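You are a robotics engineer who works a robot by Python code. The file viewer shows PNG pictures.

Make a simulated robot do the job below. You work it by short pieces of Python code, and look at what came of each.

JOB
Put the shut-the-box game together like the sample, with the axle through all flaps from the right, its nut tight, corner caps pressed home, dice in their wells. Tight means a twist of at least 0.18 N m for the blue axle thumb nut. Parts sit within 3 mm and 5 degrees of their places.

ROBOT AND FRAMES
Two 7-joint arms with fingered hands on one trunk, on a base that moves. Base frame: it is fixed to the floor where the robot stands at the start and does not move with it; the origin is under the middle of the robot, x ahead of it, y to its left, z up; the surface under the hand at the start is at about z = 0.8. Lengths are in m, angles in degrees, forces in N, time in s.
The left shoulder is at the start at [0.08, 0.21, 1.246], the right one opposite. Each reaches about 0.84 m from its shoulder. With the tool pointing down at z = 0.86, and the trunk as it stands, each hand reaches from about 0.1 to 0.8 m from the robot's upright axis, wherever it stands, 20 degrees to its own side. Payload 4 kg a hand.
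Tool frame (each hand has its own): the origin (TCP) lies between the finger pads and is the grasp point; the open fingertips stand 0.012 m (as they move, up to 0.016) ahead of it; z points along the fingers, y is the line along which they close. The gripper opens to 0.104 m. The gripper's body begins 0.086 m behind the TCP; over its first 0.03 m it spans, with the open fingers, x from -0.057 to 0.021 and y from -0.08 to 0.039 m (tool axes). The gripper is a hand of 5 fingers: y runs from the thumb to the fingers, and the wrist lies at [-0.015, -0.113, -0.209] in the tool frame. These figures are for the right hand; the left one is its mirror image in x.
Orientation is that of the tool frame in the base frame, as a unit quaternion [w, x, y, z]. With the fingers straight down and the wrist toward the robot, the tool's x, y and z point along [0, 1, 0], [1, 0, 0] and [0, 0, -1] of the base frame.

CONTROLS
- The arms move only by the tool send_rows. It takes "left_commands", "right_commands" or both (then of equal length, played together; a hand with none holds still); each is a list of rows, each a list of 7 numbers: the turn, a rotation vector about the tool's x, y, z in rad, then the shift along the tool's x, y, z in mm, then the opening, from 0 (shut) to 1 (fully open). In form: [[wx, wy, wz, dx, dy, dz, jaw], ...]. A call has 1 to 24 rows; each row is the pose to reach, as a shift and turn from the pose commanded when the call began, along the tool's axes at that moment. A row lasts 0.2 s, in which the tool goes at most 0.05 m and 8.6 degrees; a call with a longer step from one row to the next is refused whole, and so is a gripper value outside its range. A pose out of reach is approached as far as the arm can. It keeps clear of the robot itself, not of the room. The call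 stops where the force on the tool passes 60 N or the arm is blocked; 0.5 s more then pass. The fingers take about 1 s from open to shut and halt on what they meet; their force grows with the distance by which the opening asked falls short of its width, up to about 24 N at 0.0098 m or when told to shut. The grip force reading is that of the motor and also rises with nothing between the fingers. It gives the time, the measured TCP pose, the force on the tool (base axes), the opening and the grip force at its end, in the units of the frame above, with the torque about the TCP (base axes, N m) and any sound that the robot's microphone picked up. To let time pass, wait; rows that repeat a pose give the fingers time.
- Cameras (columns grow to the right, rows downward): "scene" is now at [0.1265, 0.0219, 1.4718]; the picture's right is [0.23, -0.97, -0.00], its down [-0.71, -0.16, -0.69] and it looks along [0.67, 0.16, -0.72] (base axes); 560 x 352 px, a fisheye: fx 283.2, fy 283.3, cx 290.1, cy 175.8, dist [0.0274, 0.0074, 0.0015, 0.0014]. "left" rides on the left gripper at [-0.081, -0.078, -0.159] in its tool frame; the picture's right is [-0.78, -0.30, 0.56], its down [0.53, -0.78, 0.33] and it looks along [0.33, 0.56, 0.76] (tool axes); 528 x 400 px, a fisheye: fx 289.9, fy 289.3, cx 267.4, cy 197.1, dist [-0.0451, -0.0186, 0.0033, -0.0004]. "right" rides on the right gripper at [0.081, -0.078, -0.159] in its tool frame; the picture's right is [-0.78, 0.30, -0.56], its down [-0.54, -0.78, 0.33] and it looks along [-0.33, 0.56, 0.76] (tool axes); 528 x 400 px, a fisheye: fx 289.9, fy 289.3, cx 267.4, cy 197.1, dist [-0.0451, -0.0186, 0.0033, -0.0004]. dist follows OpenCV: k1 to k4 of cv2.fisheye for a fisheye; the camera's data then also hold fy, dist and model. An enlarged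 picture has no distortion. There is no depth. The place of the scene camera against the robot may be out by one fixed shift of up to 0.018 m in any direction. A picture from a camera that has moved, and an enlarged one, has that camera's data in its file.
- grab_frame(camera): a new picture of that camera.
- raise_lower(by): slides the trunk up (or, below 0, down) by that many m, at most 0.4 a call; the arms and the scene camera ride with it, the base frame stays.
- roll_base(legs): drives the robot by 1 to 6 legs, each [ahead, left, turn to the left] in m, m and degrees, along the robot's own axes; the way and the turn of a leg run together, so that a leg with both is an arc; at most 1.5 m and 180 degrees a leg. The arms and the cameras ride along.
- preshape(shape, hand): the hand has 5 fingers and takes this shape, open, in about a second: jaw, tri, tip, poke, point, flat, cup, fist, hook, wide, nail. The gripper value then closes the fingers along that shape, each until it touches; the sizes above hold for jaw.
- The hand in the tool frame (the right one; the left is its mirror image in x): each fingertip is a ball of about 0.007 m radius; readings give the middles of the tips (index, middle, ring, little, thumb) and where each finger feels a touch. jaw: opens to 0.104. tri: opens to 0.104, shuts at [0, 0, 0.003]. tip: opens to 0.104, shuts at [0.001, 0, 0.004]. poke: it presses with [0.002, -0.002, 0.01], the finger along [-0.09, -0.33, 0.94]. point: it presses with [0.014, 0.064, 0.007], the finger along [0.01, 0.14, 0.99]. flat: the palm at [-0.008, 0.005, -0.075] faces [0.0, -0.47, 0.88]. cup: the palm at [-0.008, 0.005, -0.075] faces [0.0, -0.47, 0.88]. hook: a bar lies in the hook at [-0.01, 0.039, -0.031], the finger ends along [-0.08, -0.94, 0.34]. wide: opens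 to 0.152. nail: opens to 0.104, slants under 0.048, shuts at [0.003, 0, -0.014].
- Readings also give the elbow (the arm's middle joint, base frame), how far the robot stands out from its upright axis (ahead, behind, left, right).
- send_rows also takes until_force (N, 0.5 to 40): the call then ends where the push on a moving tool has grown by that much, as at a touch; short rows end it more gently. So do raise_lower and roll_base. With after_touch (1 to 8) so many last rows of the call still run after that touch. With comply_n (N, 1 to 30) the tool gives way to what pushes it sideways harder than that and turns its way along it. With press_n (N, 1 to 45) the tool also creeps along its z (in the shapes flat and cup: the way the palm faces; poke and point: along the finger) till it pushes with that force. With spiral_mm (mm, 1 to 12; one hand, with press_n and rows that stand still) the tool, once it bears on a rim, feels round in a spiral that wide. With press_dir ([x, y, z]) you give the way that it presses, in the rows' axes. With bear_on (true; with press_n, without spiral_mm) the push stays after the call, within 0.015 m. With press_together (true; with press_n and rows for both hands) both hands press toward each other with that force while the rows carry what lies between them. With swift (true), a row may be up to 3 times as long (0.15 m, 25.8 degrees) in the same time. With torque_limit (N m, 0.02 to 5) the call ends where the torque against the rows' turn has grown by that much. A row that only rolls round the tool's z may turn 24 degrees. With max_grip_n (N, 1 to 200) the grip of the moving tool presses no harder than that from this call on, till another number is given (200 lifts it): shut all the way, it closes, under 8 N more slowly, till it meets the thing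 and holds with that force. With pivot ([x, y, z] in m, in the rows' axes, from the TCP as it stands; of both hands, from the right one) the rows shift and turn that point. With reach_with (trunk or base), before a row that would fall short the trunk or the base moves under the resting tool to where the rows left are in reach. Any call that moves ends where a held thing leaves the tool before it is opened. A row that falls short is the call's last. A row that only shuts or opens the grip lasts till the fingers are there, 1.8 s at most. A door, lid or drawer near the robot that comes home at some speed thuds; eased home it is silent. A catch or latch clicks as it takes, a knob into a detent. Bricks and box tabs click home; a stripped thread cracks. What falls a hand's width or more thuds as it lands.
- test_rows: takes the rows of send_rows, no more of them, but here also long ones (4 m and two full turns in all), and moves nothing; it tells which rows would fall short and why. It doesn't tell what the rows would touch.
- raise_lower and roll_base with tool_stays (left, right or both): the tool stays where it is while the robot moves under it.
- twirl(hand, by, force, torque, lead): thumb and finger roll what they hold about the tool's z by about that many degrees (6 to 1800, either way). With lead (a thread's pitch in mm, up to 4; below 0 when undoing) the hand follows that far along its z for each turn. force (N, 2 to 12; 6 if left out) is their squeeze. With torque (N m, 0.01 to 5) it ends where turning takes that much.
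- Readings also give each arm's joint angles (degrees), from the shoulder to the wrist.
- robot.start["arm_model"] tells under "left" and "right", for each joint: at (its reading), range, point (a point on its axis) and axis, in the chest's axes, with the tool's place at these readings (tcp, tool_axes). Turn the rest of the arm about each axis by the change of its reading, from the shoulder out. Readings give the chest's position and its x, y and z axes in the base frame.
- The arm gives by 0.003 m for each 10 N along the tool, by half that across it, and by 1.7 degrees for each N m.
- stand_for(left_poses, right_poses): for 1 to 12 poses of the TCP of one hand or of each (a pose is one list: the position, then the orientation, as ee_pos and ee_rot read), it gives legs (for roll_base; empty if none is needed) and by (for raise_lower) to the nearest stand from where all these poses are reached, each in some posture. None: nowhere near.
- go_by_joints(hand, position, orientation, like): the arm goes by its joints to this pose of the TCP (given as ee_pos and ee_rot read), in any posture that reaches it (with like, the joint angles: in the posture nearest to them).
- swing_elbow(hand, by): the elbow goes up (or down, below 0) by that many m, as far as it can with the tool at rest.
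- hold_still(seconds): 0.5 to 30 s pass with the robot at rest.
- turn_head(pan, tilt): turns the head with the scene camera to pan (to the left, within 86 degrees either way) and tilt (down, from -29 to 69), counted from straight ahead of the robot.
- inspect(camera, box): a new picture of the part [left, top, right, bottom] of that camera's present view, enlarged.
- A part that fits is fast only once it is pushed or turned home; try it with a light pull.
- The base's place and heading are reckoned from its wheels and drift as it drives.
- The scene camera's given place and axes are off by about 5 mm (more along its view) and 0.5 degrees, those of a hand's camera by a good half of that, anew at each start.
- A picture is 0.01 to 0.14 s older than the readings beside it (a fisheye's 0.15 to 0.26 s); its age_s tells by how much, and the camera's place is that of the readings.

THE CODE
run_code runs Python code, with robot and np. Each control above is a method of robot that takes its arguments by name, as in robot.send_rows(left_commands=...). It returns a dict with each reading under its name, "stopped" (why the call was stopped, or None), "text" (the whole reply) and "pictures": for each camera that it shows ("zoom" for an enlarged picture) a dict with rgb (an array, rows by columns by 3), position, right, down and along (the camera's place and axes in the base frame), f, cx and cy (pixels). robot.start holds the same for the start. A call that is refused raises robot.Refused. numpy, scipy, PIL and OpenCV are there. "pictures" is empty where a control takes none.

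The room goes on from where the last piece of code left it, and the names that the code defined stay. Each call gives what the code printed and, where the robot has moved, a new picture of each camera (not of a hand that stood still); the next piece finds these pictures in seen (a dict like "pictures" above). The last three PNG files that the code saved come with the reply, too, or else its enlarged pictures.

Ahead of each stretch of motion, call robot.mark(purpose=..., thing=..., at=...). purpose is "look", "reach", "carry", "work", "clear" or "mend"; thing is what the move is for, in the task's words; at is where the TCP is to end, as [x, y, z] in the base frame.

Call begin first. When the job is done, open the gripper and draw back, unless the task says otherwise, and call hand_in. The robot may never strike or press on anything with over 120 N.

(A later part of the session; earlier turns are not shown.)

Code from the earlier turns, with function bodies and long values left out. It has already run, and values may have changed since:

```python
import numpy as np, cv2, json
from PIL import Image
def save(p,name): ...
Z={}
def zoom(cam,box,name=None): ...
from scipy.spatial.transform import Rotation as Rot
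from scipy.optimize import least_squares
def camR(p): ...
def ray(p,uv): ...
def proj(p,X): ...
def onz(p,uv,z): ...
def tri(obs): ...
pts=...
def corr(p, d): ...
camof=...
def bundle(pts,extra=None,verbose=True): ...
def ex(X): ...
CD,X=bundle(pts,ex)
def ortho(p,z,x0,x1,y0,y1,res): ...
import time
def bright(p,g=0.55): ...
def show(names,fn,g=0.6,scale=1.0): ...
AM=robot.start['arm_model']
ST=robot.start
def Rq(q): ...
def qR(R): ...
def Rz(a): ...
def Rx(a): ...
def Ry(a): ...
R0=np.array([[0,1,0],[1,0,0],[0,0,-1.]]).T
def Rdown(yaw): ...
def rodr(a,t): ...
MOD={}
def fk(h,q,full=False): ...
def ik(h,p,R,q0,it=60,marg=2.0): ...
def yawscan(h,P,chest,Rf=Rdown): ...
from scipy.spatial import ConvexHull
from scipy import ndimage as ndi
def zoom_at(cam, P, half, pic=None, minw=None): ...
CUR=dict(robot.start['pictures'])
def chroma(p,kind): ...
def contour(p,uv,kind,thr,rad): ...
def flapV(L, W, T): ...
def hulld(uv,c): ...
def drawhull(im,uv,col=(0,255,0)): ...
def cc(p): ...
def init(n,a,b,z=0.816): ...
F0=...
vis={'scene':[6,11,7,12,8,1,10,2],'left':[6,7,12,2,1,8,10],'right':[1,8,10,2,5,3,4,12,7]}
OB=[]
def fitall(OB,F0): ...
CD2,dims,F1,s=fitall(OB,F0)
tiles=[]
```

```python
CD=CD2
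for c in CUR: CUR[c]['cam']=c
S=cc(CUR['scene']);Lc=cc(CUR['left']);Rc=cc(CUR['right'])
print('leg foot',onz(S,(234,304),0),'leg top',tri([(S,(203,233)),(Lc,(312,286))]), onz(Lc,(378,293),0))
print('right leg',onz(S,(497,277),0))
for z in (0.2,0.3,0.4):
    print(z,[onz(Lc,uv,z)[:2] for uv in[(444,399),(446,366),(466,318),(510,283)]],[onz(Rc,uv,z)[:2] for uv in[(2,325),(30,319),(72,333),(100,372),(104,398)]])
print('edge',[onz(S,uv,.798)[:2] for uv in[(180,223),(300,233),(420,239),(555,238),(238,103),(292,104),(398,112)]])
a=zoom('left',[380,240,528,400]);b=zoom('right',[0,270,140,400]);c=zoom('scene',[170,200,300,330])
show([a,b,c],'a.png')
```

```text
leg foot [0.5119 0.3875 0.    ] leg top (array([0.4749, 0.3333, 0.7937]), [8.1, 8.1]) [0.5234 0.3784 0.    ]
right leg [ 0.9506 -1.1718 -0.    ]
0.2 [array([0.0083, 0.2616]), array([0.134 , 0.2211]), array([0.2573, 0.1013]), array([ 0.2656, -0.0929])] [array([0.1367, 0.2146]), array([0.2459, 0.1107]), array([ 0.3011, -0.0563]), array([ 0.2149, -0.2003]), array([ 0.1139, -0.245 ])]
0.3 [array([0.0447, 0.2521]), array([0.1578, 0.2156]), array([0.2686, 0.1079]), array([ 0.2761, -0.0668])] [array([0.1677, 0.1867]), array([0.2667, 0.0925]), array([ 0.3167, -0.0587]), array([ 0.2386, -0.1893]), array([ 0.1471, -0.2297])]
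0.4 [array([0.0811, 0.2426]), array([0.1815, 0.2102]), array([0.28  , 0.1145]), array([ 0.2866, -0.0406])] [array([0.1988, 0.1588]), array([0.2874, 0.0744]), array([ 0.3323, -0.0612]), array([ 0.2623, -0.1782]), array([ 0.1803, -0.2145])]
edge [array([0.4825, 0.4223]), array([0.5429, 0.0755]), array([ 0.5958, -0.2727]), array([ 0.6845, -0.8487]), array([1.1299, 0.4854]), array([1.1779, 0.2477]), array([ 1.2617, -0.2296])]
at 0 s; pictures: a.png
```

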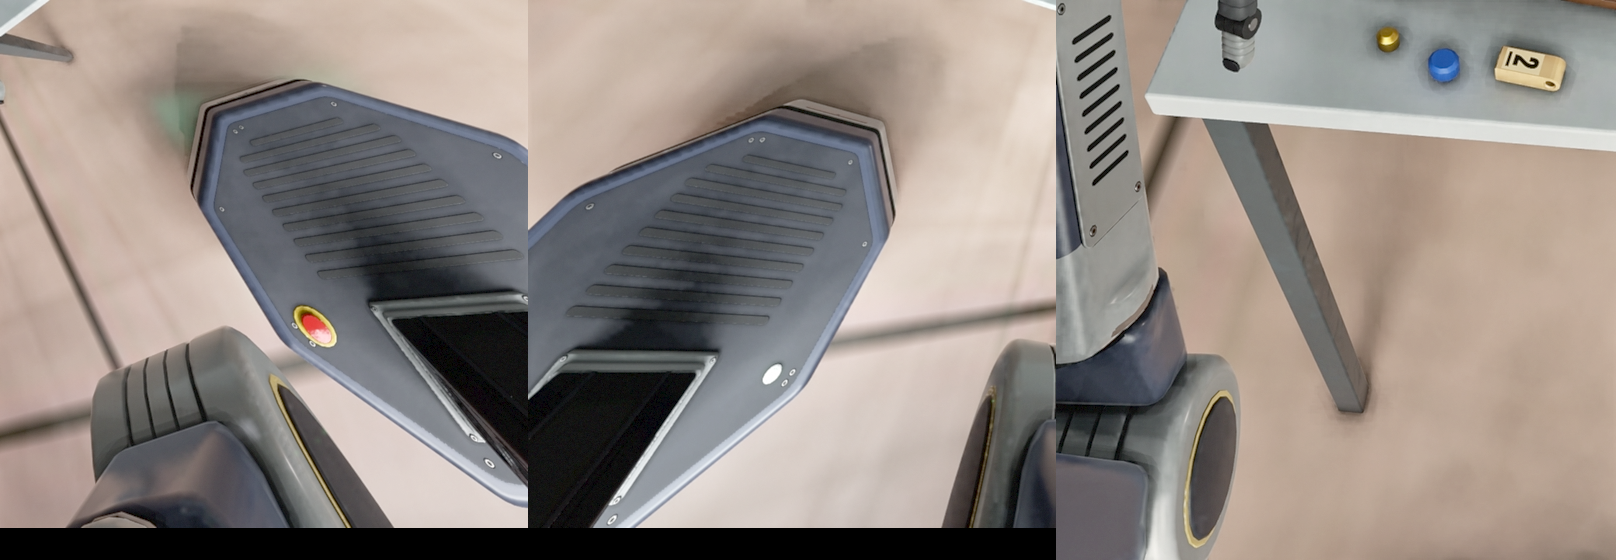

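```python
a['cam']='left';b['cam']='right'
print('col left',tri([(cc(a),(371,303)),(cc(b),(37,351))]),'col right',tri([(cc(a),(526,296)),(cc(b),(189,355))]))
print('base corner',tri([(cc(a),(205,105)),(cc(b),(262,100))]),tri([(cc(a),(305,81)),(cc(b),(358,120))]))
def T(*o): 
    X,e=tri([(cc(Z[n] if isinstance(n,str) else n),uv) for n,uv in o]);return X,e
for k,o in pts.items(): print(k,*T(*o))
ax1=zoom_at('scene',(.855,-.08,.82),.05);ax2=zoom_at('right',(.855,-.08,.82),.07);ax3=zoom_at('left',(.855,-.08,.82),.07)
show([ax1,ax2,ax3],'a.png',g=.8)
sd1=zoom_at('scene',(.96,0.0,.9),.05);sd2=zoom_at('right',(.96,0.0,.9),.05);sd3=zoom_at('left',(.96,0.0,.9),.05)
show([sd1,sd2,sd3],'b.png',g=.8)
```

```text
col left (array([-0.0353,  0.0808,  0.2758]), [0.3, 0.3]) col right (array([-0.0485, -0.0952,  0.2534]), [0.1, 0.1])
base corner (array([0.2638, 0.0957, 0.13  ]), [1.1, 1.1]) (array([ 0.2626, -0.1157,  0.1248]), [13.8, 13.8])
pegFR [0.6632 0.0355 0.8577] [0.8, 0.4, 0.5]
pegBR [0.8875 0.0403 0.8591] [0.9, 0.6, 0.9]
pegBL [0.8788 0.3805 0.8572] [1.7, 1.8, 0.2]
pegFL [0.6515 0.3745 0.8563] [0.9, 0.8, 0.7]
capA [0.57   0.259  0.8127] [0.6, 0.7, 0.1]
nut [0.5541 0.2072 0.8172] [0.2, 0.3, 0.3]
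hole2 [0.5569 0.123  0.8106] [0.2, 0.2]
capB [ 0.7528 -0.064   0.8151] [1.4, 2.0, 0.6]
hole10 [ 0.7607 -0.1389  0.8089] [0.2, 0.2]
hole4 [ 0.9733 -0.2994  0.8113] [0.4, 0.4]
die2 [ 0.9622 -0.2155  0.811 ] [0.2, 0.2]
scapFR [ 1.1606 -0.1338  1.0433] [0.2, 0.2]
scapNR [ 0.9861 -0.1634  0.912 ] [0.1, 0.1]
scapNL [0.9307 0.1724 0.9123] [0.3, 1.3, 1.1]
at 0 s; pictures: a.png, b.png
```

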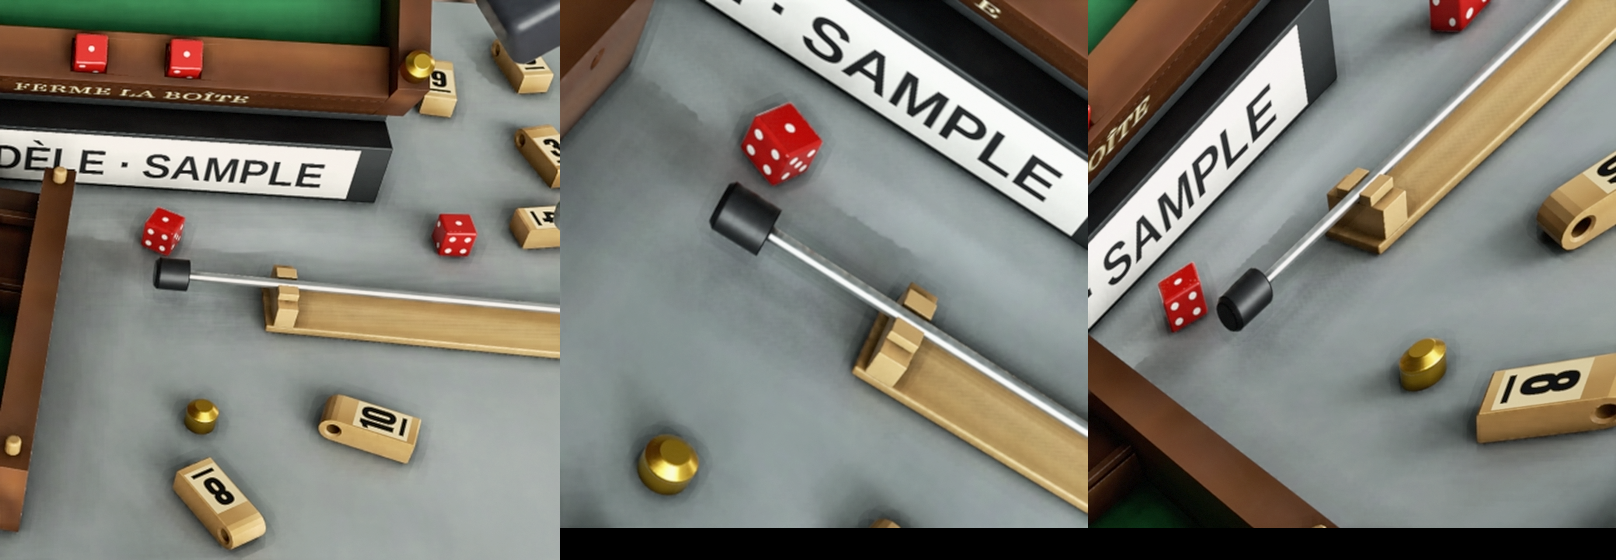

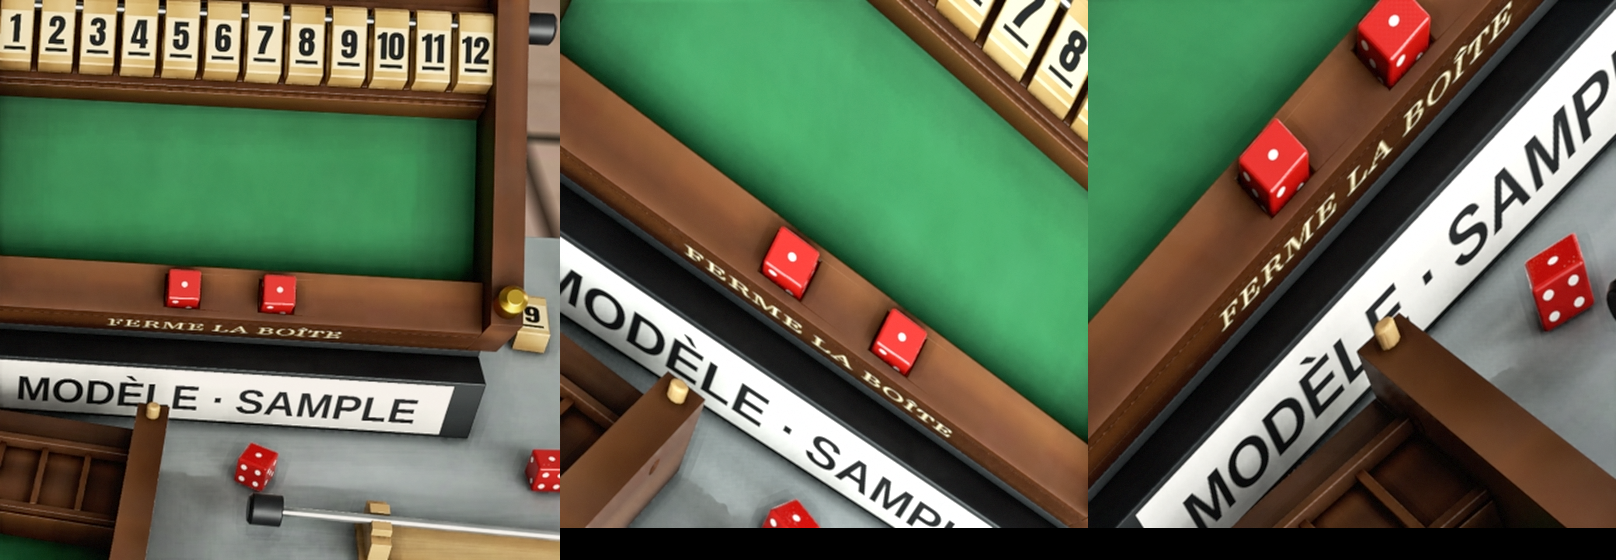

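```python
print('head/rod joint',T((ax1,(190,277)),(ax2,(771-560,233)),(ax3,(1266-1088,282))))
print('post near top',T((ax1,(288,294)),(ax2,(906-560,337)),(ax3,(1376-1088,186))))
print('post far top',T((ax1,(285,270)),(ax2,(920-560,294)),(ax3,(1352-1088,179))))
print('rest base corner',T((ax1,(264,328)),(ax2,(853-560,372)),(ax3,(1377-1088,248))))
print('die1 pip',T((ax1,(166,219)),(ax2,(790-560,128)),(sd3,(1553-1088,261))))
print('hole L inner',T(('bL',(139,139)),('L5',(141,270)),('R6',(275,337))))
print('div1 far',T(('bL',(194,147)),('L5',(206,212))),'div1 near',T(('bL',(166,211)),('L5',(243,318))))
print('div11 far',T(('bR',(875-560,203)),('L3',(247,178)),('R5',(126,145))),'near',T(('bR',(862-560,273)),('L3',(307,233)),('R5',(40,220))))
print('wall top BR outer',T(('bR',(984-560,135)),('R5',(311,143)),('L3',(290,20))),'inner',T(('bR',(941-560,132)),('R5',(264,106)),('L3',(244,58))))
print('wall BL',T(('bL',(127,58)),('L5',(36,200))),T(('bL',(164,63)),('L5',(79,164))))
for z in (.825,.83,.835): print(z,'hole R outer',onz(cc(Z['R5']),(243,236),z),'tip',onz(cc(Z['aT']),(385,285),z))
print('sample corners',T(('sL',(148,87)),('R1',(455,205))),T(('R3',(188,165)),('fR',(118,243))))
print('stand',onz(cc(Z['R3']),(94,265),.798),onz(cc(Z['s2']),(364,195),.798))
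```

```text
head/rod joint (array([ 0.8518, -0.0477,  0.8248]), [0.5, 1.6, 1.1])
post near top (array([ 0.8532, -0.1073,  0.8237]), [0.9, 0.3, 0.9])
post far top (array([ 0.8704, -0.1039,  0.8264]), [0.2, 2.1, 2.0])
rest base corner (array([ 0.8409, -0.0983,  0.8033]), [0.8, 1.2, 1.0])
die1 pip (array([ 0.9082, -0.0289,  0.8191]), [0.3, 0.4, 0.5])
hole L inner (array([0.8495, 0.3709, 0.8359]), [0.5, 0.2, 0.3])
div1 far (array([0.8505, 0.3433, 0.8362]), [0.3, 0.3]) div1 near (array([0.8321, 0.3547, 0.8101]), [0.9, 0.9])
div11 far (array([0.8631, 0.0758, 0.8335]), [0.2, 0.2, 0.3]) near (array([0.8124, 0.0742, 0.8352]), [0.9, 0.9, 1.0])
wall top BR outer (array([0.9  , 0.032, 0.852]), [1.2, 0.8, 2.0]) inner (array([0.9025, 0.0517, 0.8495]), [0.7, 0.7, 0.7])
wall BL (array([0.8889, 0.3902, 0.8522]), [0.1, 0.1]) (array([0.8962, 0.3745, 0.8468]), [0.1, 0.1])
0.825 hole R outer [0.8701 0.0339 0.825 ] tip [ 0.8963 -0.418   0.825 ]
0.83 hole R outer [0.8656 0.0326 0.83  ] tip [ 0.8904 -0.4147  0.83  ]
0.835 hole R outer [0.861  0.0313 0.835 ] tip [ 0.8844 -0.4113  0.835 ]
sample corners (array([1.1151, 0.2009, 1.0405]), [0.6, 0.6]) (array([ 0.9096, -0.1537,  0.9312]), [0.0, 0.0])
stand [ 0.9879 -0.1656  0.798 ] [0.9339 0.1705 0.798 ]
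at 0 s; pictures: none, as the robot has not moved
```

```python
def upd(r,quiet=False):
    global ST
    ST=dict(ST);ST.update({k:v for k,v in r.items() if k!='pictures'})
    for c,p in r.get('pictures',{}).items():
        p['cam']=c;CUR[c]=p
    return r
robot.mark(purpose='reach',thing='flap 2 and flap 1',at=[0.569,0.141,0.815])
r=upd(robot.preshape(shape='tip',hand='left'));r=upd(robot.preshape(shape='tip',hand='right'))
print(r['text'])
```

```text
clock: 1.8
left_ee_pos: [0.4476, 0.2476, 1.0351]
left_ee_rot: [-0.001, 0.707, 0.707, -0.001]
left_ft_force: [0.0, -0.6, 0.1]
left_wrist_torque: [0.01, 0.0, 0.02]
left_gripper_width: 0.1043
left_grasp_force: 0.0
left_shape: tip
left_fingertips: [[0.0001, 0.0581, 0.0019], [0.0089, -0.0044, -0.0477], [0.0247, -0.0065, -0.0554], [0.0359, -0.0086, -0.0607], [0.0003, -0.0603, 0.0018]]
left_joint angles: [11.2, 29.1, 0.8, 121.8, 7.5, -114.3, -6.6]
left_elbow: [0.2033, 0.2362, 0.9738]
right_ee_pos: [0.5445, -0.1627, 1.1034]
right_ee_rot: [0.0, 0.708, 0.707, 0.0]
right_ft_force: [0.1, 0.0, -0.6]
right_wrist_torque: [0.02, -0.02, -0.02]
right_gripper_width: 0.1034
right_grasp_force: 0.1
right_shape: tip
right_fingertips: [[0.0003, 0.0581, 0.0029], [-0.0082, -0.0049, -0.0428], [-0.0246, -0.0067, -0.0494], [-0.0363, -0.0086, -0.0548], [0.0001, -0.0591, 0.0014]]
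right_joint angles: [8.2, 52.8, -17.4, 99.7, 10.3, -113.3, 14.5]
right_elbow: [0.3048, -0.2481, 1.0467]
trunk travel left (down, up): [-0.621, 0.219]
robot x, y, heading: [0.0, 0.0009, 0.0]
stands out: [0.612, 0.27, 0.31, 0.304]
chest position: [0.003, 0.0009, 1.2454]
chest axes: [[1.0, 0.0, -0.0026], [0.0, 1.0, -0.0001], [0.0026, 0.0001, 1.0]]
head pan, tilt: [13.1, 46.3]
at 2 s; pictures: scene
```

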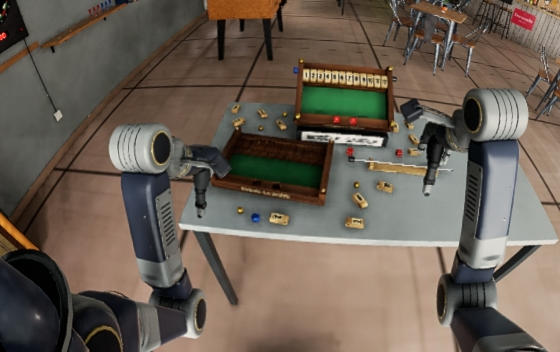

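```python
F1[11]=init('fL',(82,213),(170,182));F1[9]=init('R3',(252,174),(283,112))
print(F1[11],F1[9])
ZT=0.7985
def mkobs(NL,NR,FL,pegs):
    u=(NR-NL);u[2]=0;u/=np.linalg.norm(u);v=FL-NL;v-=u*(u@v);v/=np.linalg.norm(v);n=np.cross(u,v)
    Rs=np.array([u,v,n]).T;O=[]
    O.append(('sample',NL+Rs@[.170,.113,-.041],Rs,np.array([.181,.126,.026])))
    for a_,b_ in[(0,0),(.34,0),(0,.226),(.34,.226)]:O.append(('scap',NL+Rs@[a_,b_,-.008],Rs,np.array([.008,.008,.008])))
    f=np.cross([0,0,1],u);Rb=np.array([u,f,[0,0,1]]).T
    c=NL+u*.17+f*.1;c[2]=.82;O.append(('stand',c,Rb,np.array([.172,.1,.025])))
    c,yaw=pegs;Rb=Rz(yaw)
    for s in(-1,1):
        O.append(('wall',np.r_[c,0]+Rb@[0,s*.17,.825],Rb,np.array([.126,.0105,.0255])))
        for t in(-1,1):O.append(('peg',np.r_[c,0]+Rb@[t*.113,s*.17,.855],Rb,np.array([.004,.004,.005])))
    O.append(('front',np.r_[c,0]+Rb@[-.105,0,.815],Rb,np.array([.02,.16,.016])))
    O.append(('table',np.array([.4825,.4223,ZT-.02])+Rz(9)@[.325,-.7,0],Rz(9),np.array([.325,.7,.02])))
    return O
OBS=mkobs(np.array([.9307,.1724,.9123]),np.array([.9861,-.1634,.912]),np.array([1.107,.201,1.043]),(np.array([.7703,.2077]),1.6))
def handpts(h,w=.06):
    s=1 if h=='right' else -1;C=[]
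    def cap(a,b,r,nm,n=5):
        for t in np.linspace(0,1,n):C.append((nm,np.array(a)*(1-t)+np.array(b)*t,r))
    y=w/2+.007
    cap((0,y,.005),(.002,y+.006,-.02),.0075,'tip');cap((0,-y,.005),(0,-y-.006,-.02),.0075,'tip')
    cap((.002,y+.006,-.02),(.005,max(y+.008,.042),-.045),.01,'index');cap((.005,max(y+.008,.042),-.045),(.01,.027,-.09),.012,'index')
    cap((0,-y-.006,-.02),(0,-max(y+.006,.036),-.05),.011,'thumb');cap((0,-max(y+.006,.036),-.05),(0,-.04,-.095),.02,'thumb')
    for x,zz in[(-.009,-.043),(-.027,-.05),(-.045,-.056)]:
        cap((x,-.005,zz),(x,.028,zz-.005),.01,'curl',4);cap((x,.028,zz-.005),(x,.027,-.095),.012,'curl',4)
    for x in(.002,-.018,-.038):cap((x,.018,-.1),(x*.6-.006,-.05,-.125),.022,'palm')
    cap((-.015,-.052,-.128),(-.015,-.113,-.209),.043,'wrist')
    cap((.085,-.085,-.168),(.085,-.085,-.168),.031,'cam',1);cap((.075,-.095,-.18),(.02,-.1,-.19),.015,'bracket')
    return [c[0] for c in C],np.array([c[1]*[s,1,1] for c in C]),np.array([c[2] for c in C])
def sdf(P,o):
    q=np.abs((P-o[1])@o[2])-o[3];return np.linalg.norm(np.maximum(q,0),axis=-1)+np.minimum(q.max(-1),0)
def clear(h,p,R,w=.06,skip=()):
    n,P,r=handpts(h,w);P=P@R.T+p;out=[]
    for o in OBS:
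        d=sdf(P,o)-r
        if o[0]=='table':d=d+np.array([1 if k=='tip' else 0 for k in n])
        if o[0] in skip:continue
        i=d.argmin();out.append((round(float(d[i])*1000),n[i],o[0]))
    return sorted(out)[:2]
def Rg(h,yaw,lean=0):
    # lean>0: the hand leans toward its little-finger side (camera side rises)
    return Rdown(yaw)@Ry(lean if h=='right' else -lean)
print(Rg('right',0,20)@[0,0,-1],Rg('left',0,20)@[0,0,-1])
for h,k,dy in[('right',9,0),('right',9,90),('right',5,0),('right',3,0),('right',4,0),('left',12,180),('right',12,180),('left',12,90),('left',7,90),('left',7,180),('left',11,0),('left',6,0)]:
    for lean in(-20,0,15,30):
        print(h,k,round(F1[k][2]+dy),lean,clear(h,np.r_[F1[k][:2],.817],Rg(h,F1[k][2]+dy,lean),.065 if dy!=90 else .035))
```

```text
[np.float64(0.9791571968853491), np.float64(0.418835216831032), np.float64(-42.43973201245003)] [np.float64(1.118009359562302), np.float64(-0.20860648943331034), np.float64(-0.5986502901017308)]
[ 0.     -0.342   0.9397] [0.     0.342  0.9397]
right 9 -1 -20 [(-26, 'cam', 'sample'), (24, 'thumb', 'stand')]
right 9 -1 0 [(11, 'cam', 'sample'), (27, 'thumb', 'table')]
right 9 -1 15 [(27, 'thumb', 'table'), (29, 'cam', 'sample')]
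right 9 -1 30 [(25, 'thumb', 'table'), (48, 'tip', 'stand')]
right 9 89 -20 [(9, 'index', 'sample'), (11, 'index', 'stand')]
right 9 89 0 [(15, 'palm', 'sample'), (16, 'index', 'stand')]
right 9 89 15 [(17, 'index', 'stand'), (24, 'palm', 'sample')]
right 9 89 30 [(17, 'index', 'stand'), (25, 'thumb', 'table')]
right 5 21 -20 [(-18, 'cam', 'sample'), (23, 'cam', 'scap')]
right 5 21 0 [(27, 'thumb', 'table'), (37, 'cam', 'sample')]
right 5 21 15 [(27, 'thumb', 'table'), (80, 'cam', 'sample')]
right 5 21 30 [(25, 'thumb', 'table'), (114, 'tip', 'stand')]
right 3 26 -20 [(26, 'thumb', 'table'), (41, 'cam', 'scap')]
right 3 26 0 [(27, 'thumb', 'table'), (78, 'cam', 'scap')]
right 3 26 15 [(27, 'thumb', 'table'), (104, 'index', 'sample')]
right 3 26 30 [(25, 'thumb', 'table'), (105, 'tip', 'stand')]
right 4 -70 -20 [(-35, 'cam', 'sample'), (14, 'wrist', 'scap')]
right 4 -70 0 [(16, 'cam', 'sample'), (27, 'thumb', 'table')]
right 4 -70 15 [(27, 'thumb', 'table'), (55, 'cam', 'scap')]
right 4 -70 30 [(25, 'thumb', 'table'), (70, 'thumb', 'sample')]
left 12 40 -20 [(-35, 'cam', 'sample'), (9, 'wrist', 'scap')]
left 12 40 0 [(5, 'wrist', 'sample'), (14, 'wrist', 'scap')]
left 12 40 15 [(23, 'thumb', 'sample'), (27, 'thumb', 'table')]
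left 12 40 30 [(25, 'thumb', 'table'), (33, 'thumb', 'sample')]
right 12 40 -20 [(17, 'wrist', 'sample'), (21, 'wrist', 'scap')]
right 12 40 0 [(-21, 'wrist', 'sample'), (7, 'wrist', 'scap')]
right 12 40 15 [(-44, 'wrist', 'sample'), (8, 'curl', 'stand')]
right 12 40 30 [(-66, 'wrist', 'sample'), (-6, 'curl', 'stand')]
left 12 -50 -20 [(-1, 'index', 'sample'), (10, 'index', 'stand')]
left 12 -50 0 [(12, 'index', 'sample'), (18, 'index', 'stand')]
left 12 -50 15 [(23, 'index', 'stand'), (24, 'index', 'sample')]
left 12 -50 30 [(25, 'thumb', 'table'), (27, 'index', 'stand')]
left 7 -48 -20 [(26, 'thumb', 'table'), (75, 'cam', 'peg')]
left 7 -48 0 [(27, 'thumb', 'table'), (101, 'index', 'stand')]
left 7 -48 15 [(27, 'thumb', 'table'), (107, 'index', 'stand')]
left 7 -48 30 [(25, 'thumb', 'table'), (113, 'index', 'stand')]
left 7 42 -20 [(-34, 'bracket', 'sample'), (26, 'thumb', 'table')]
left 7 42 0 [(-8, 'cam', 'sample'), (27, 'thumb', 'table')]
left 7 42 15 [(27, 'thumb', 'table'), (36, 'cam', 'sample')]
left 7 42 30 [(25, 'thumb', 'table'), (60, 'wrist', 'wall')]
left 11 -42 -20 [(26, 'thumb', 'table'), (43, 'thumb', 'wall')]
left 11 -42 0 [(27, 'thumb', 'table'), (61, 'thumb', 'wall')]
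left 11 -42 15 [(27, 'thumb', 'table'), (71, 'tip', 'wall')]
left 11 -42 30 [(25, 'thumb', 'table'), (70, 'tip', 'wall')]
left 6 -2 -20 [(26, 'thumb', 'table'), (106, 'cam', 'wall')]
left 6 -2 0 [(27, 'thumb', 'table'), (131, 'cam', 'peg')]
left 6 -2 15 [(27, 'thumb', 'table'), (147, 'thumb', 'wall')]
left 6 -2 30 [(25, 'thumb', 'table'), (153, 'thumb', 'wall')]
at 2 s; pictures: none, as the robot has not moved
```

```python
BC=np.array([.7703,.2077]);BY=1.6
def box2w(P): return np.r_[BC,0]+Rz(BY)@np.array(P,float)
def pocket(k,z=.846): return box2w([.067,(6.5-k)*.0266,z])
rs=np.random.RandomState(0)
def solve_any(h,p,R,stand,n=8,q0=None):
    x,y,hd,z=stand;Rb=Rz(hd);pc=Rb.T@(np.array(p)-[x,y,z]);Rc=Rb.T@R;best=None
    w=pc+Rc@[.015 if h=='left' else -.015,-.1135,-.2093];d=np.linalg.norm(w-MOD[h]['pt'][1])
    if d>.598:return None,d
    for i in range(n):
        q=MOD[h]['at'] if i==0 else rs.uniform(*(MOD[h]['rng'].T*.7))
        q,ok=ik(h,pc,Rc,q,it=40)
        if ok:return q,d
    return None,d
poses={}
for h,k,dy,ln in[('left',2,0,0),('left',6,0,0),('left',11,0,0),('left',7,90,0),('left',7,180,10),('left',12,90,0),('right',1,0,0),('right',8,0,0),('right',10,0,0),('right',3,0,0),('right',4,0,10),('right',5,0,0),('right',9,0,12)]:
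    poses[f'{h[0]}{k}/{dy}']=(h,np.r_[F1[k][:2],.817],Rg(h,F1[k][2]+dy,ln))
for h,k,yw in[('left',2,0),('left',11,0),('left',7,90),('left',7,180),('left',12,0),('left',12,180),('right',1,0),('right',3,0),('right',10,0)]:
    poses[f'{h[0]}p{k}/{yw}']=(h,pocket(k),Rg(h,yw+BY))
poses['axle0']=('right',np.array([.872,-.2,.83]),Rg('right',8));poses['axle180']=('right',np.array([.862,-.2,.84]),Rg('right',181));
poses['capD']=('left',np.array([1.07,.255,.812]),Rg('left',-30))
for stand in[(.38,.09,0,1.245),(.40,.05,0,1.245),(.41,.04,5,1.2),(.42,.03,8,1.2),(.42,-.05,9,1.245),(.40,.10,-8,1.2)]:
    print(stand,{k:(('' if q is not None else 'X')+'%.2f'%d) for k,(h,p,R) in poses.items() for q,d in[solve_any(h,p,R,stand)] if q is None or d>.55})
```

```text
(0.38, 0.09, 0, 1.245) {'l6/0': '0.58', 'l7/90': '0.60', 'r3/0': '0.60', 'r5/0': 'X0.68', 'r9/0': 'X0.61', 'lp12/180': '0.59', 'rp1/0': '0.56', 'axle180': '0.56', 'capD': '0.57'}
(0.4, 0.05, 0, 1.245) {'l6/0': '0.58', 'l7/90': '0.59', 'r3/0': '0.57', 'r5/0': 'X0.65', 'r9/0': '0.58', 'lp12/180': '0.56', 'rp1/0': '0.59', 'capD': '0.55'}
(0.41, 0.04, 5, 1.2) {'l6/0': '0.57', 'l7/90': '0.58', 'r5/0': 'X0.61', 'rp1/0': '0.56'}
(0.42, 0.03, 8, 1.2) {'l6/0': '0.58', 'l7/90': '0.59', 'r5/0': '0.59', 'rp1/0': '0.56'}
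(0.42, -0.05, 9, 1.245) {'l6/0': 'X0.63', 'l11/0': '0.60', 'l7/90': 'X0.63', 'l12/90': '0.55', 'r5/0': '0.59', 'rp1/0': 'X0.64', 'rp3/0': '0.60', 'capD': '0.58'}
(0.4, 0.1, -8, 1.2) {'r3/0': '0.59', 'r5/0': 'X0.68', 'r9/0': 'X0.60', 'rp1/0': '0.55', 'axle180': '0.55'}
at 2 s; pictures: none, as the robot has not moved
```

```python
robot.mark(purpose='look',thing='table edge and game parts',at=[0.4476,0.2476,1.035])
r=upd(robot.turn_head(pan=8,tilt=60));print(r['text'][-300:]);print({k:v for k,v in r['pictures'].get('scene',{}).items() if k!='rgb'})
```

```text
w: [0.3048, -0.2481, 1.0467]
trunk travel left (down, up): [-0.621, 0.219]
robot x, y, heading: [0.0, 0.0009, 0.0]
stands out: [0.612, 0.27, 0.31, 0.304]
chest position: [0.0031, 0.0009, 1.2454]
chest axes: [[1.0, 0.0, -0.0026], [0.0, 1.0, -0.0001], [0.0026, 0.0001, 1.0]]
head pan, tilt: [8.0, 60.0]
{}
at 3 s; pictures: scene
```

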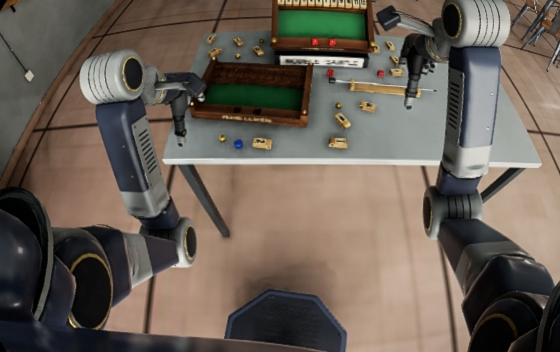

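```python
def pose(h): return np.array(ST[h+'_ee_pos'],float),Rq(ST[h+'_ee_rot'])
JAW={'left':1.0,'right':1.0}
def path(h,wps,v=.04,w=8.0,blend=.03,ramp=2.0,start=None):
    # wps: list of (pos,R,jaw); None keeps the last. returns poses per row
    p,R=start or pose(h);j=JAW[h];P=[p];Q=[R];J=[j]
    for a,b,c in wps:
        p2=p if a is None else np.array(a,float);R2=R if b is None else b;j2=j if c is None else c
        rv=Rot.from_matrix(R.T@R2).as_rotvec();n=max(2,int(max(np.linalg.norm(p2-p)/v,np.degrees(np.linalg.norm(rv))/w,abs(j2-j)/.25)*30))
        for t in np.arange(1,n+1)/n:
            P.append(p+(p2-p)*t);Q.append(R@Rot.from_rotvec(rv*t).as_matrix());J.append(j+(j2-j)*t)
        p,R,j=p2,R2,j2
    P=np.array(P);q=Rot.from_matrix(np.array(Q)).as_quat();J=np.array(J)
    for i in range(1,len(q)):
        if q[i]@q[i-1]<0:q[i]*=-1
    A=np.c_[P,q,J];k=min(int(blend/v*30),len(A)//2-1)
    if k>0 and len(wps)>1:
        E=np.vstack([2*A[0]-A[k:0:-1],A,2*A[-1]-A[-2:-k-2:-1]]);ker=np.hanning(2*k+3)[1:-1];ker/=ker.sum()
        A=np.array([np.convolve(E[:,i],ker,'valid') for i in range(8)]).T
    Rr=Rot.from_quat(A[:,3:7])
    ds=np.maximum.reduce([np.linalg.norm(np.diff(A[:,:3],axis=0),axis=1)/v,np.degrees((Rr[:-1].inv()*Rr[1:]).magnitude())/w,np.abs(np.diff(A[:,7]))/.25])+1e-9
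    return A,np.r_[0,np.cumsum(ds)],ramp
def nrows(pt): 
    S=pt[1][-1];return max(1,int(np.ceil(S+pt[2] if S>pt[2] else 2*np.sqrt(S*pt[2]))))
def sample(pt,n):
    A,s,ramp=pt;t=np.linspace(0,n,n*20+1);r=max(min(ramp,n/2),1e-3);vel=np.minimum(1,np.minimum(t,n-t)/r);u=np.r_[0,np.cumsum((vel[1:]+vel[:-1])/2)];u=u[20::20]/u[-1]*s[-1]
    B=np.array([np.interp(u,s,A[:,i]) for i in range(8)]).T
    return [(b[:3],Rot.from_quat(b[3:7]).as_matrix(),float(np.clip(b[7],0,1))) for b in B]
def torows(ref,seq):
    p0,Rr=ref;return [[*map(float,Rot.from_matrix(Rr.T@R).as_rotvec()),*map(float,Rr.T@(p-p0)*1000),j] for p,R,j in seq]
def plan(left=None,right=None,**kw):
    pts_={h:path(h,w_,**kw) for h,w_ in(('left',left),('right',right)) if w_}
    n=max(nrows(p) for p in pts_.values());return {h:sample(p,n) for h,p in pts_.items()}
def check(pl,test=True):
    for h,seq in pl.items():
        c=min((clear(h,p,R,j*.104)[0],i) for i,(p,R,j) in enumerate(seq));print(h,'rows',len(seq),'clearance',c)
        if test:
            idx=np.unique(np.linspace(0,len(seq)-1,min(24,len(seq))).round().astype(int))
            print('  ',robot.test_rows(**{h+'_commands':torows(pose(h),[seq[i] for i in idx])})['text'][:700])
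def brief(r,hs):
    for h in hs:
        print(h,'t',r['clock'],'pos',r[h+'_ee_pos'],'F',r[h+'_ft_force'],'w',r[h+'_gripper_width'],'g',r[h+'_grasp_force'],'elbow',r[h+'_elbow'],'q',r[h+'_joint angles'])
    if r.get('stopped'):print('STOPPED:',r['stopped'])
    extra={k:v for k,v in r.items() if k not in robot.start and k not in('pictures','text')}
    if extra:print(extra)
def run(pl,quiet=False,**kw):
    n=len(next(iter(pl.values())));ref={h:pose(h) for h in pl};m=int(np.ceil(n/24));cuts=np.linspace(0,n,m+1).round().astype(int)
    for a_,b_ in zip(cuts[:-1],cuts[1:]):
        r=upd(robot.send_rows(**{h+'_commands':torows(ref[h],pl[h][a_:b_]) for h in pl},**kw))
        for h in pl:ref[h]=pl[h][b_-1][:2];JAW[h]=pl[h][b_-1][2]
        if r['stopped']:break
    if not quiet:
        brief(r,pl)
        for h in pl:
            p,R=pose(h);print('  err mm',np.round((p-pl[h][-1][0])*1000,1),'deg',np.round(np.degrees(Rot.from_matrix(R@pl[h][-1][1].T).as_rotvec()),2))
    return r
def fp(k,z): return np.r_[F1[k][:2],z]
pl=plan(left=[(fp(2,.90),Rg('left',F1[2][2]),.65),(fp(2,.815),None,None)],right=[(fp(1,.90),Rg('right',F1[1][2]),.65),(fp(1,.815),None,None)])
check(pl)
```

```text
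left rows 16 clearance ((26, 'thumb', 'table'), 15)
   every row is in reach
left fingertips at the last pose, as now bent (base frame): [[0.569, 0.083, 0.813], [0.578, 0.145, 0.862], [0.594, 0.148, 0.87], [0.605, 0.149, 0.876], [0.568, 0.201, 0.813]]
right rows 16 clearance ((26, 'thumb', 'table'), 15)
   every row is in reach
right fingertips at the last pose, as now bent (base frame): [[0.602, -0.013, 0.813], [0.614, -0.074, 0.862], [0.63, -0.076, 0.87], [0.641, -0.077, 0.876], [0.608, -0.131, 0.813]]
at 3 s; pictures: scene
```

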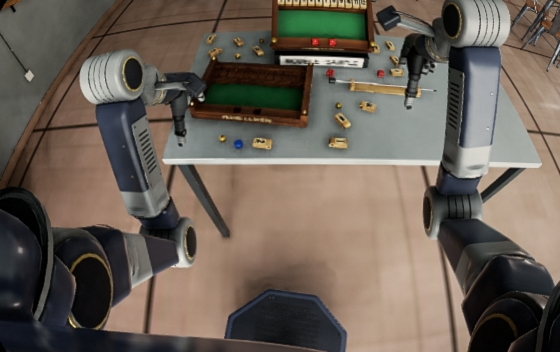

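```python
robot.mark(purpose='reach',thing='flap 2 (left hand) and flap 1 (right hand)',at=[0.569,0.141,0.818])
pl=plan(left=[(fp(2,.93)+[-.02,.02,0],Rg('left',F1[2][2]+15),.68),(fp(2,.865),Rg('left',F1[2][2]),.64)],right=[(fp(1,.95)+[-.01,-.02,0],Rg('right',F1[1][2]-15),.68),(fp(1,.865),Rg('right',F1[1][2]),.64)])
check(pl,False);r=run(pl);print(r['left_fingertips'],r['right_fingertips'],r['chest position'],r['pictures'].keys())
```

```text
left rows 14 clearance ((75, 'tip', 'front'), 13)
right rows 14 clearance ((64, 'tip', 'wall'), 13)
left t 7.0 pos [0.5686, 0.1413, 0.864] F [-1.0, 0.4, -0.5] w 0.0681 g 0.1 elbow [0.2786, 0.2443, 1.0251] q [9.0, 46.8, -8.6, 49.2, 43.7, -95.3, -88.1]
right t 7.0 pos [0.6037, -0.0722, 0.8649] F [-0.7, -0.4, -0.2] w 0.0672 g 0.1 elbow [0.3231, -0.2282, 1.0746] q [2.7, 58.2, -20.1, 30.7, 54.0, -85.1, -88.2]
{"left joints allow a turn about the tool's z of": [40.0, -220.0], "right joints allow a turn about the tool's z of": [180.0, -10.0]}
  err mm [-0.8  0.6 -1. ] deg [-0.23 -0.    0.38]
  err mm [-2.4 -1.6 -0.1] deg [-0.11 -0.12  0.01]
[[-0.0002, 0.0404, 0.0038], [0.0089, -0.0044, -0.0477], [0.0249, -0.0075, -0.0563], [0.0359, -0.0087, -0.062], [0.0004, -0.041, 0.0029]] [[-0.0005, 0.0405, 0.004], [-0.0086, -0.0038, -0.0473], [-0.0247, -0.0077, -0.056], [-0.0359, -0.008, -0.0618], [0.0003, -0.0406, 0.0028]] [0.0047, -0.0, 1.2453] dict_keys([])
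at 7 s; pictures: scene, right, left
```

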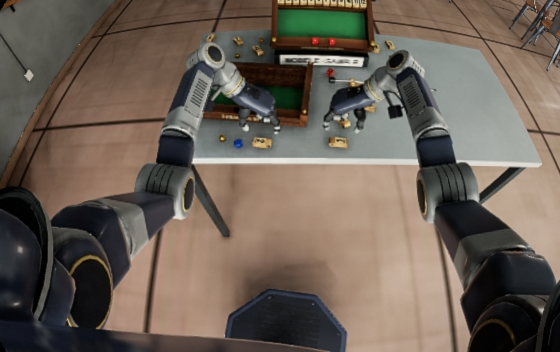

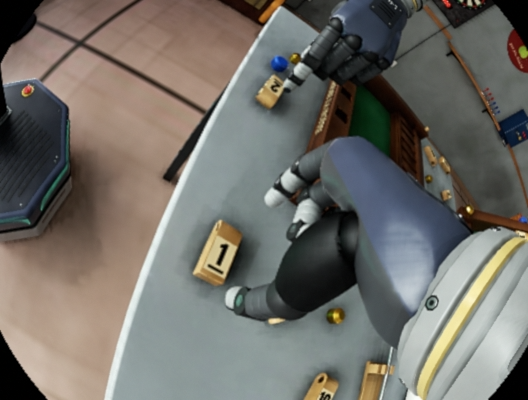

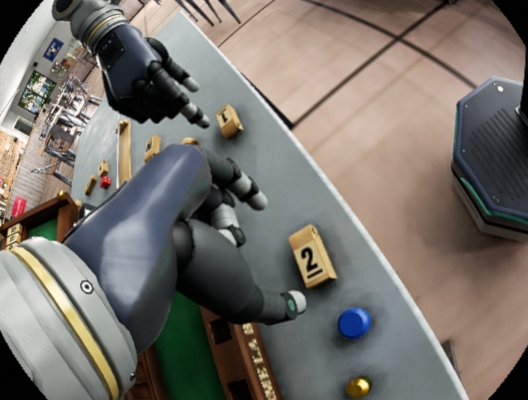

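```python
def refresh(cams=('scene','left','right')):
    for c in cams:
        p=robot.grab_frame(camera=c)['pictures'][c];p['cam']=c;CUR[c]=p
time.sleep(.4);refresh()
for c in CUR: print(c,CUR[c]['position'],seen[c]['position'],CUR[c]['age_s'])
OB=[o for o in OB if o[0]!=11]
for cam,ks in {'scene':[1,2,6,7,12,4,3,5],'left':[2,1],'right':[1,2]}.items():
    for k in ks:
        P=fp(k,.808);z=zoom_at(cam,P,.042);uv=proj(cc(z),P)
        OB.append((k,z,contour(z,uv,'wood',.12,260)))
CAMS=['scene','left','right']
def corr2(p,D,sh):
    q=corr(p,D)
    if p['cam']=='scene':q['position']=q['position']+sh
    return q
def fitall(OB,F0,dims0):
    ks=list(dict.fromkeys(o[0] for o in OB));sig=np.array([[.003,.003,.005]+[.007]*3,[.0018,.0018,.003]+[.004]*3,[.0018,.0018,.003]+[.004]*3])
    def f(x):
        D=x[:18].reshape(3,6);sh=x[18:21];L,W,T,zt,bias=x[21:26];Q=x[26:].reshape(-1,3);V=flapV(L,W,T);res=[(D/sig).ravel(),sh/.009]
        for k,z,c in OB:
            q=Q[ks.index(k)];P=V@Rz(np.degrees(q[2])).T+[q[0],q[1],zt]
            res.append((hulld(proj(corr2(z,D[CAMS.index(z['cam'])],sh),P),c)-bias*100)/max(4,z['f']/np.linalg.norm(P[0]-z['position'])*.002))
        return np.concatenate(res)
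    x0=np.r_[np.concatenate([CD[c] for c in CAMS]),SH,dims0,np.concatenate([[F0[k][0],F0[k][1],np.radians(F0[k][2])] for k in ks])]
    s=least_squares(f,x0,loss='soft_l1',f_scale=.5,x_scale=0.01)
    x=s.x;return dict(zip(CAMS,x[:18].reshape(3,6))),x[18:21],x[21:26],{k:[*q[:2],np.degrees(q[2])] for k,q in zip(ks,x[26:].reshape(-1,3))},s
SH=np.zeros(3)
CD2,SH2,dims,F2,s=fitall(OB,F1,np.r_[dims[:4],.005]);print(CD2,SH2,dims)
print([(o[0],o[1]['cam'][0],round(float(np.median(np.abs(s.fun[21+90*i:111+90*i]))),2)) for i,o in enumerate(OB)])
for k in F2:print(k,np.array(F2[k]))
tiles=[]
for k,z,c in OB[-4:]:
    im=np.asarray(z['rgb']).copy();q=F2[k];uv=proj(corr2(z,CD2[z['cam']],SH2),flapV(*dims[:3])@Rz(q[2]).T+[q[0],q[1],dims[3]]);drawhull(im,uv);tiles.append(im)
Image.fromarray(np.vstack([np.hstack(tiles[:2]),np.hstack(tiles[2:])])).save('a.png')
```

```text
scene [0.1115 0.011  1.451 ] [0.1115 0.011  1.451 ] 0.254
right [ 0.5287 -0.156   1.0245] [ 0.5287 -0.156   1.0245] 0.237
left [0.4862 0.2187 1.0225] [0.4862 0.2187 1.0225] 0.19
{'scene': array([ 0.0001, -0.0035,  0.001 , -0.0029,  0.0012, -0.0094]), 'left': array([ 0.0009,  0.0015, -0.0038, -0.006 , -0.0004, -0.0016]), 'right': array([ 0.0018,  0.0049, -0.0019, -0.0002, -0.0019,  0.0003])} [-0.0069 -0.0139 -0.0023] [0.052  0.0224 0.0154 0.7967 0.0083]
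[(6, 's', 0.08), (7, 's', 0.05), (12, 's', 0.06), (8, 's', 0.07), (1, 's', 0.09), (10, 's', 0.11), (2, 's', 0.11), (6, 'l', 0.07), (7, 'l', 0.06), (12, 'l', 0.09), (2, 'l', 0.11), (1, 'l', 0.08), (8, 'l', 0.11), (10, 'l', 0.1), (1, 'r', 0.08), (8, 'r', 0.07), (10, 'r', 0.09), (2, 'r', 0.15), (5, 'r', 0.22), (3, 'r', 0.32), (4, 'r', 0.3), (12, 'r', 0.06), (7, 'r', 0.08), (1, 's', 0.14), (2, 's', 0.11), (6, 's', 0.06), (7, 's', 0.05), (12, 's', 0.08), (4, 's', 10.41), (3, 's', 4.26), (5, 's', 0.21), (2, 'l', 0.07), (1, 'l', 0.1), (1, 'r', 0.11), (2, 'r', 0.2)]
6 [ 1.0717  0.4706 -1.7486]
7 [   1.0548    0.3467 -138.049 ]
12 [   0.9956    0.2501 -140.5194]
8 [   0.6851   -0.0803 -139.1102]
1 [ 0.6005 -0.0718 92.7317]
10 [ 0.763  -0.1597 79.0398]
2 [  0.5647   0.1407 -89.7448]
5 [ 1.1545 -0.2686 17.7084]
3 [ 1.0494 -0.2812 24.4317]
4 [  0.9742  -0.2807 -68.3465]
at 7 s; pictures: a.png
```

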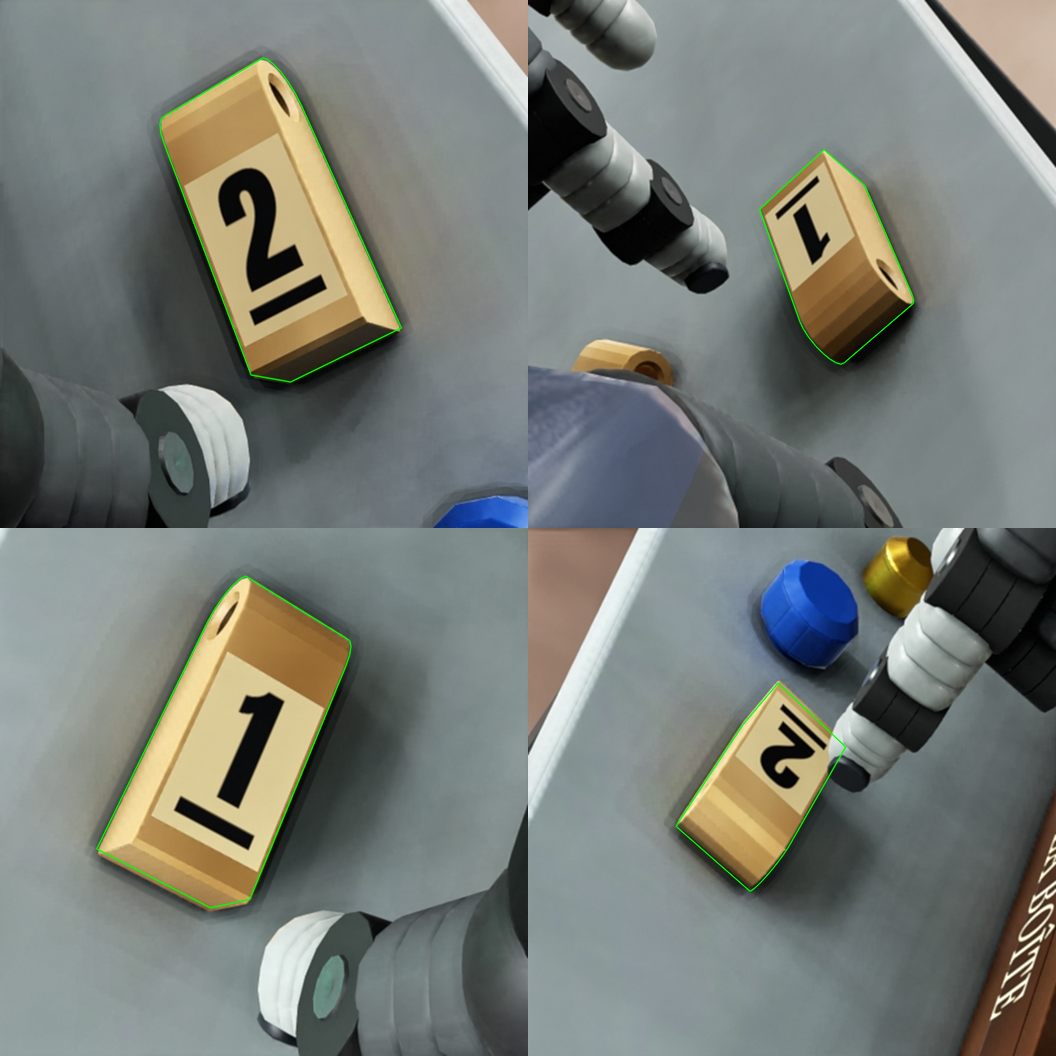

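```python
CD,SH=CD2,SH2
def cc(p): return corr2(p,CD[p['cam']],SH)
F1.update(F2)
pl=plan(left=[(fp(2,.818),Rg('left',F1[2][2]),.64)],right=[(fp(1,.818),Rg('right',F1[1][2]),.64)],v=.025)
r=run(pl)
pl=plan(left=[(fp(2,.802),Rg('left',F1[2][2]),.64)],v=.002,ramp=.5)
r=run(pl,until_force=2.0);print(r['left_fingertips'],r['text'][:200])
```

```text
left t 8.3 pos [0.5652, 0.1404, 0.8194] F [0.4, -0.9, -0.1] w 0.0681 g 0.1 elbow [0.2741, 0.2405, 1.0187] q [8.7, 45.1, -9.1, 43.6, 43.2, -90.0, -93.1]
right t 8.3 pos [0.6023, -0.0702, 0.8179] F [-0.9, 0.0, 0.4] w 0.0672 g 0.1 elbow [0.3207, -0.218, 1.0704] q [0.9, 58.1, -19.3, 21.2, 54.3, -78.7, -94.7]
{"left joints allow a turn about the tool's z of": [30.0, -210.0], "right joints allow a turn about the tool's z of": [180.0, 0.0]}
  err mm [ 0.5 -0.3  1.4] deg [ 0.34  0.   -0.37]
  err mm [ 1.8  1.6 -0.1] deg [-0.11 -0.12  0.25]
left t 10.1 pos [0.5651, 0.141, 0.8121] F [0.9, 0.7, -0.5] w 0.0681 g 0.1 elbow [0.278, 0.244, 1.0196] q [8.5, 45.3, -9.1, 41.9, 43.2, -88.8, -94.1]
STOPPED: stopped in row 7 (left hand): the force on the tool changed by as much as was asked; the commanded pose now lies on the row's line, as far along as the tool got
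{"left joints allow a turn about the tool's z of": [30.0, -210.0], 'stopped in row 7 (left hand)': "the force on the tool changed by as much as was asked; the commanded pose now lies on the row's line, as far along as the tool got"}
  err mm [ 0.4  0.3 10.1] deg [ 0.23  0.   -0.37]
[[-0.0002, 0.0404, 0.0038], [0.0089, -0.0044, -0.0477], [0.0249, -0.0075, -0.0563], [0.0359, -0.0087, -0.062], [0.0004, -0.041, 0.0029]] clock: 10.1
left_ee_pos: [0.5651, 0.141, 0.8121]
left_ee_rot: [-0.002, 1.0, -0.001, 0.0]
left_ft_force: [0.9, 0.7, -0.5]
left_wrist_torque: [-0.01, 0.01, -0.03]
left_gripper_width: 0.0681
left_grasp_f
at 10 s; pictures: scene, right, left
```

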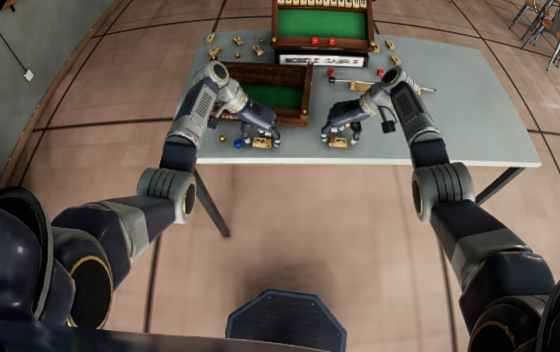

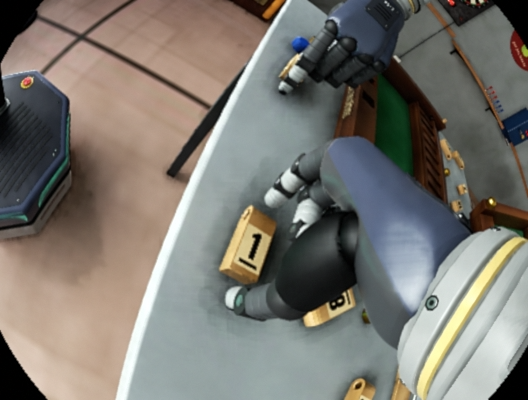

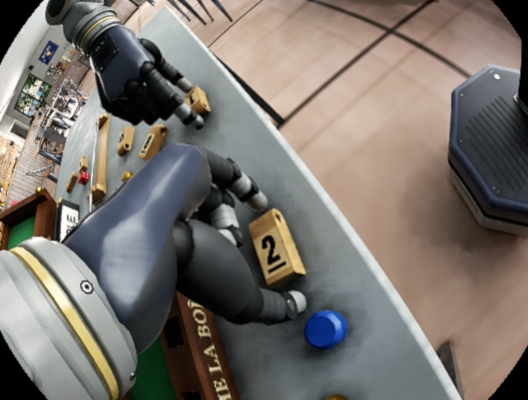

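```python
time.sleep(.3);refresh()
print(ST['chest position'],ST['chest axes'],ST['robot x, y, heading'])
def tips(h):
    p,R=pose(h);return np.array(ST[h+'_fingertips'])[[0,4]]@R.T+p
def ball(im,z,P,r,col=(255,0,255)):
    q=cc(z);d=np.asarray(P)-q['position'];d/=np.linalg.norm(d);a=np.cross(d,[0,.3,1]);a/=np.linalg.norm(a);b=np.cross(d,a);t=np.linspace(0,6.283,30)[:,None]
    drawhull(im,proj(q,P+r*(a*np.cos(t)+b*np.sin(t))),col)
def flapP(q,z=None): return flapV(*dims[:3])@Rz(q[2]).T+[q[0],q[1],dims[3] if z is None else z]
tiles=[];NEW=[]
for cam,k,h in[('left',2,'left'),('right',1,'right'),('right',2,'left'),('left',1,'right'),('scene',2,'left'),('scene',1,'right')]:
    z=zoom_at(cam,fp(k,.81),.055);im=np.asarray(z['rgb']).copy();drawhull(im,proj(cc(z),flapP(F1[k])))
    for P in tips(h):ball(im,z,P,.007)
    tiles.append(im[:528,:528]);NEW.append(z)
Image.fromarray(np.vstack([np.hstack(tiles[0::2]),np.hstack(tiles[1::2])])).save('a.png')
```

```text
[0.0049, -0.0, 1.2453] [[1.0, 0.0, -0.0036], [0.0, 1.0, -0.0002], [0.0036, 0.0002, 1.0]] [0.0, 0.0009, 0.0]
at 10 s; pictures: a.png
```

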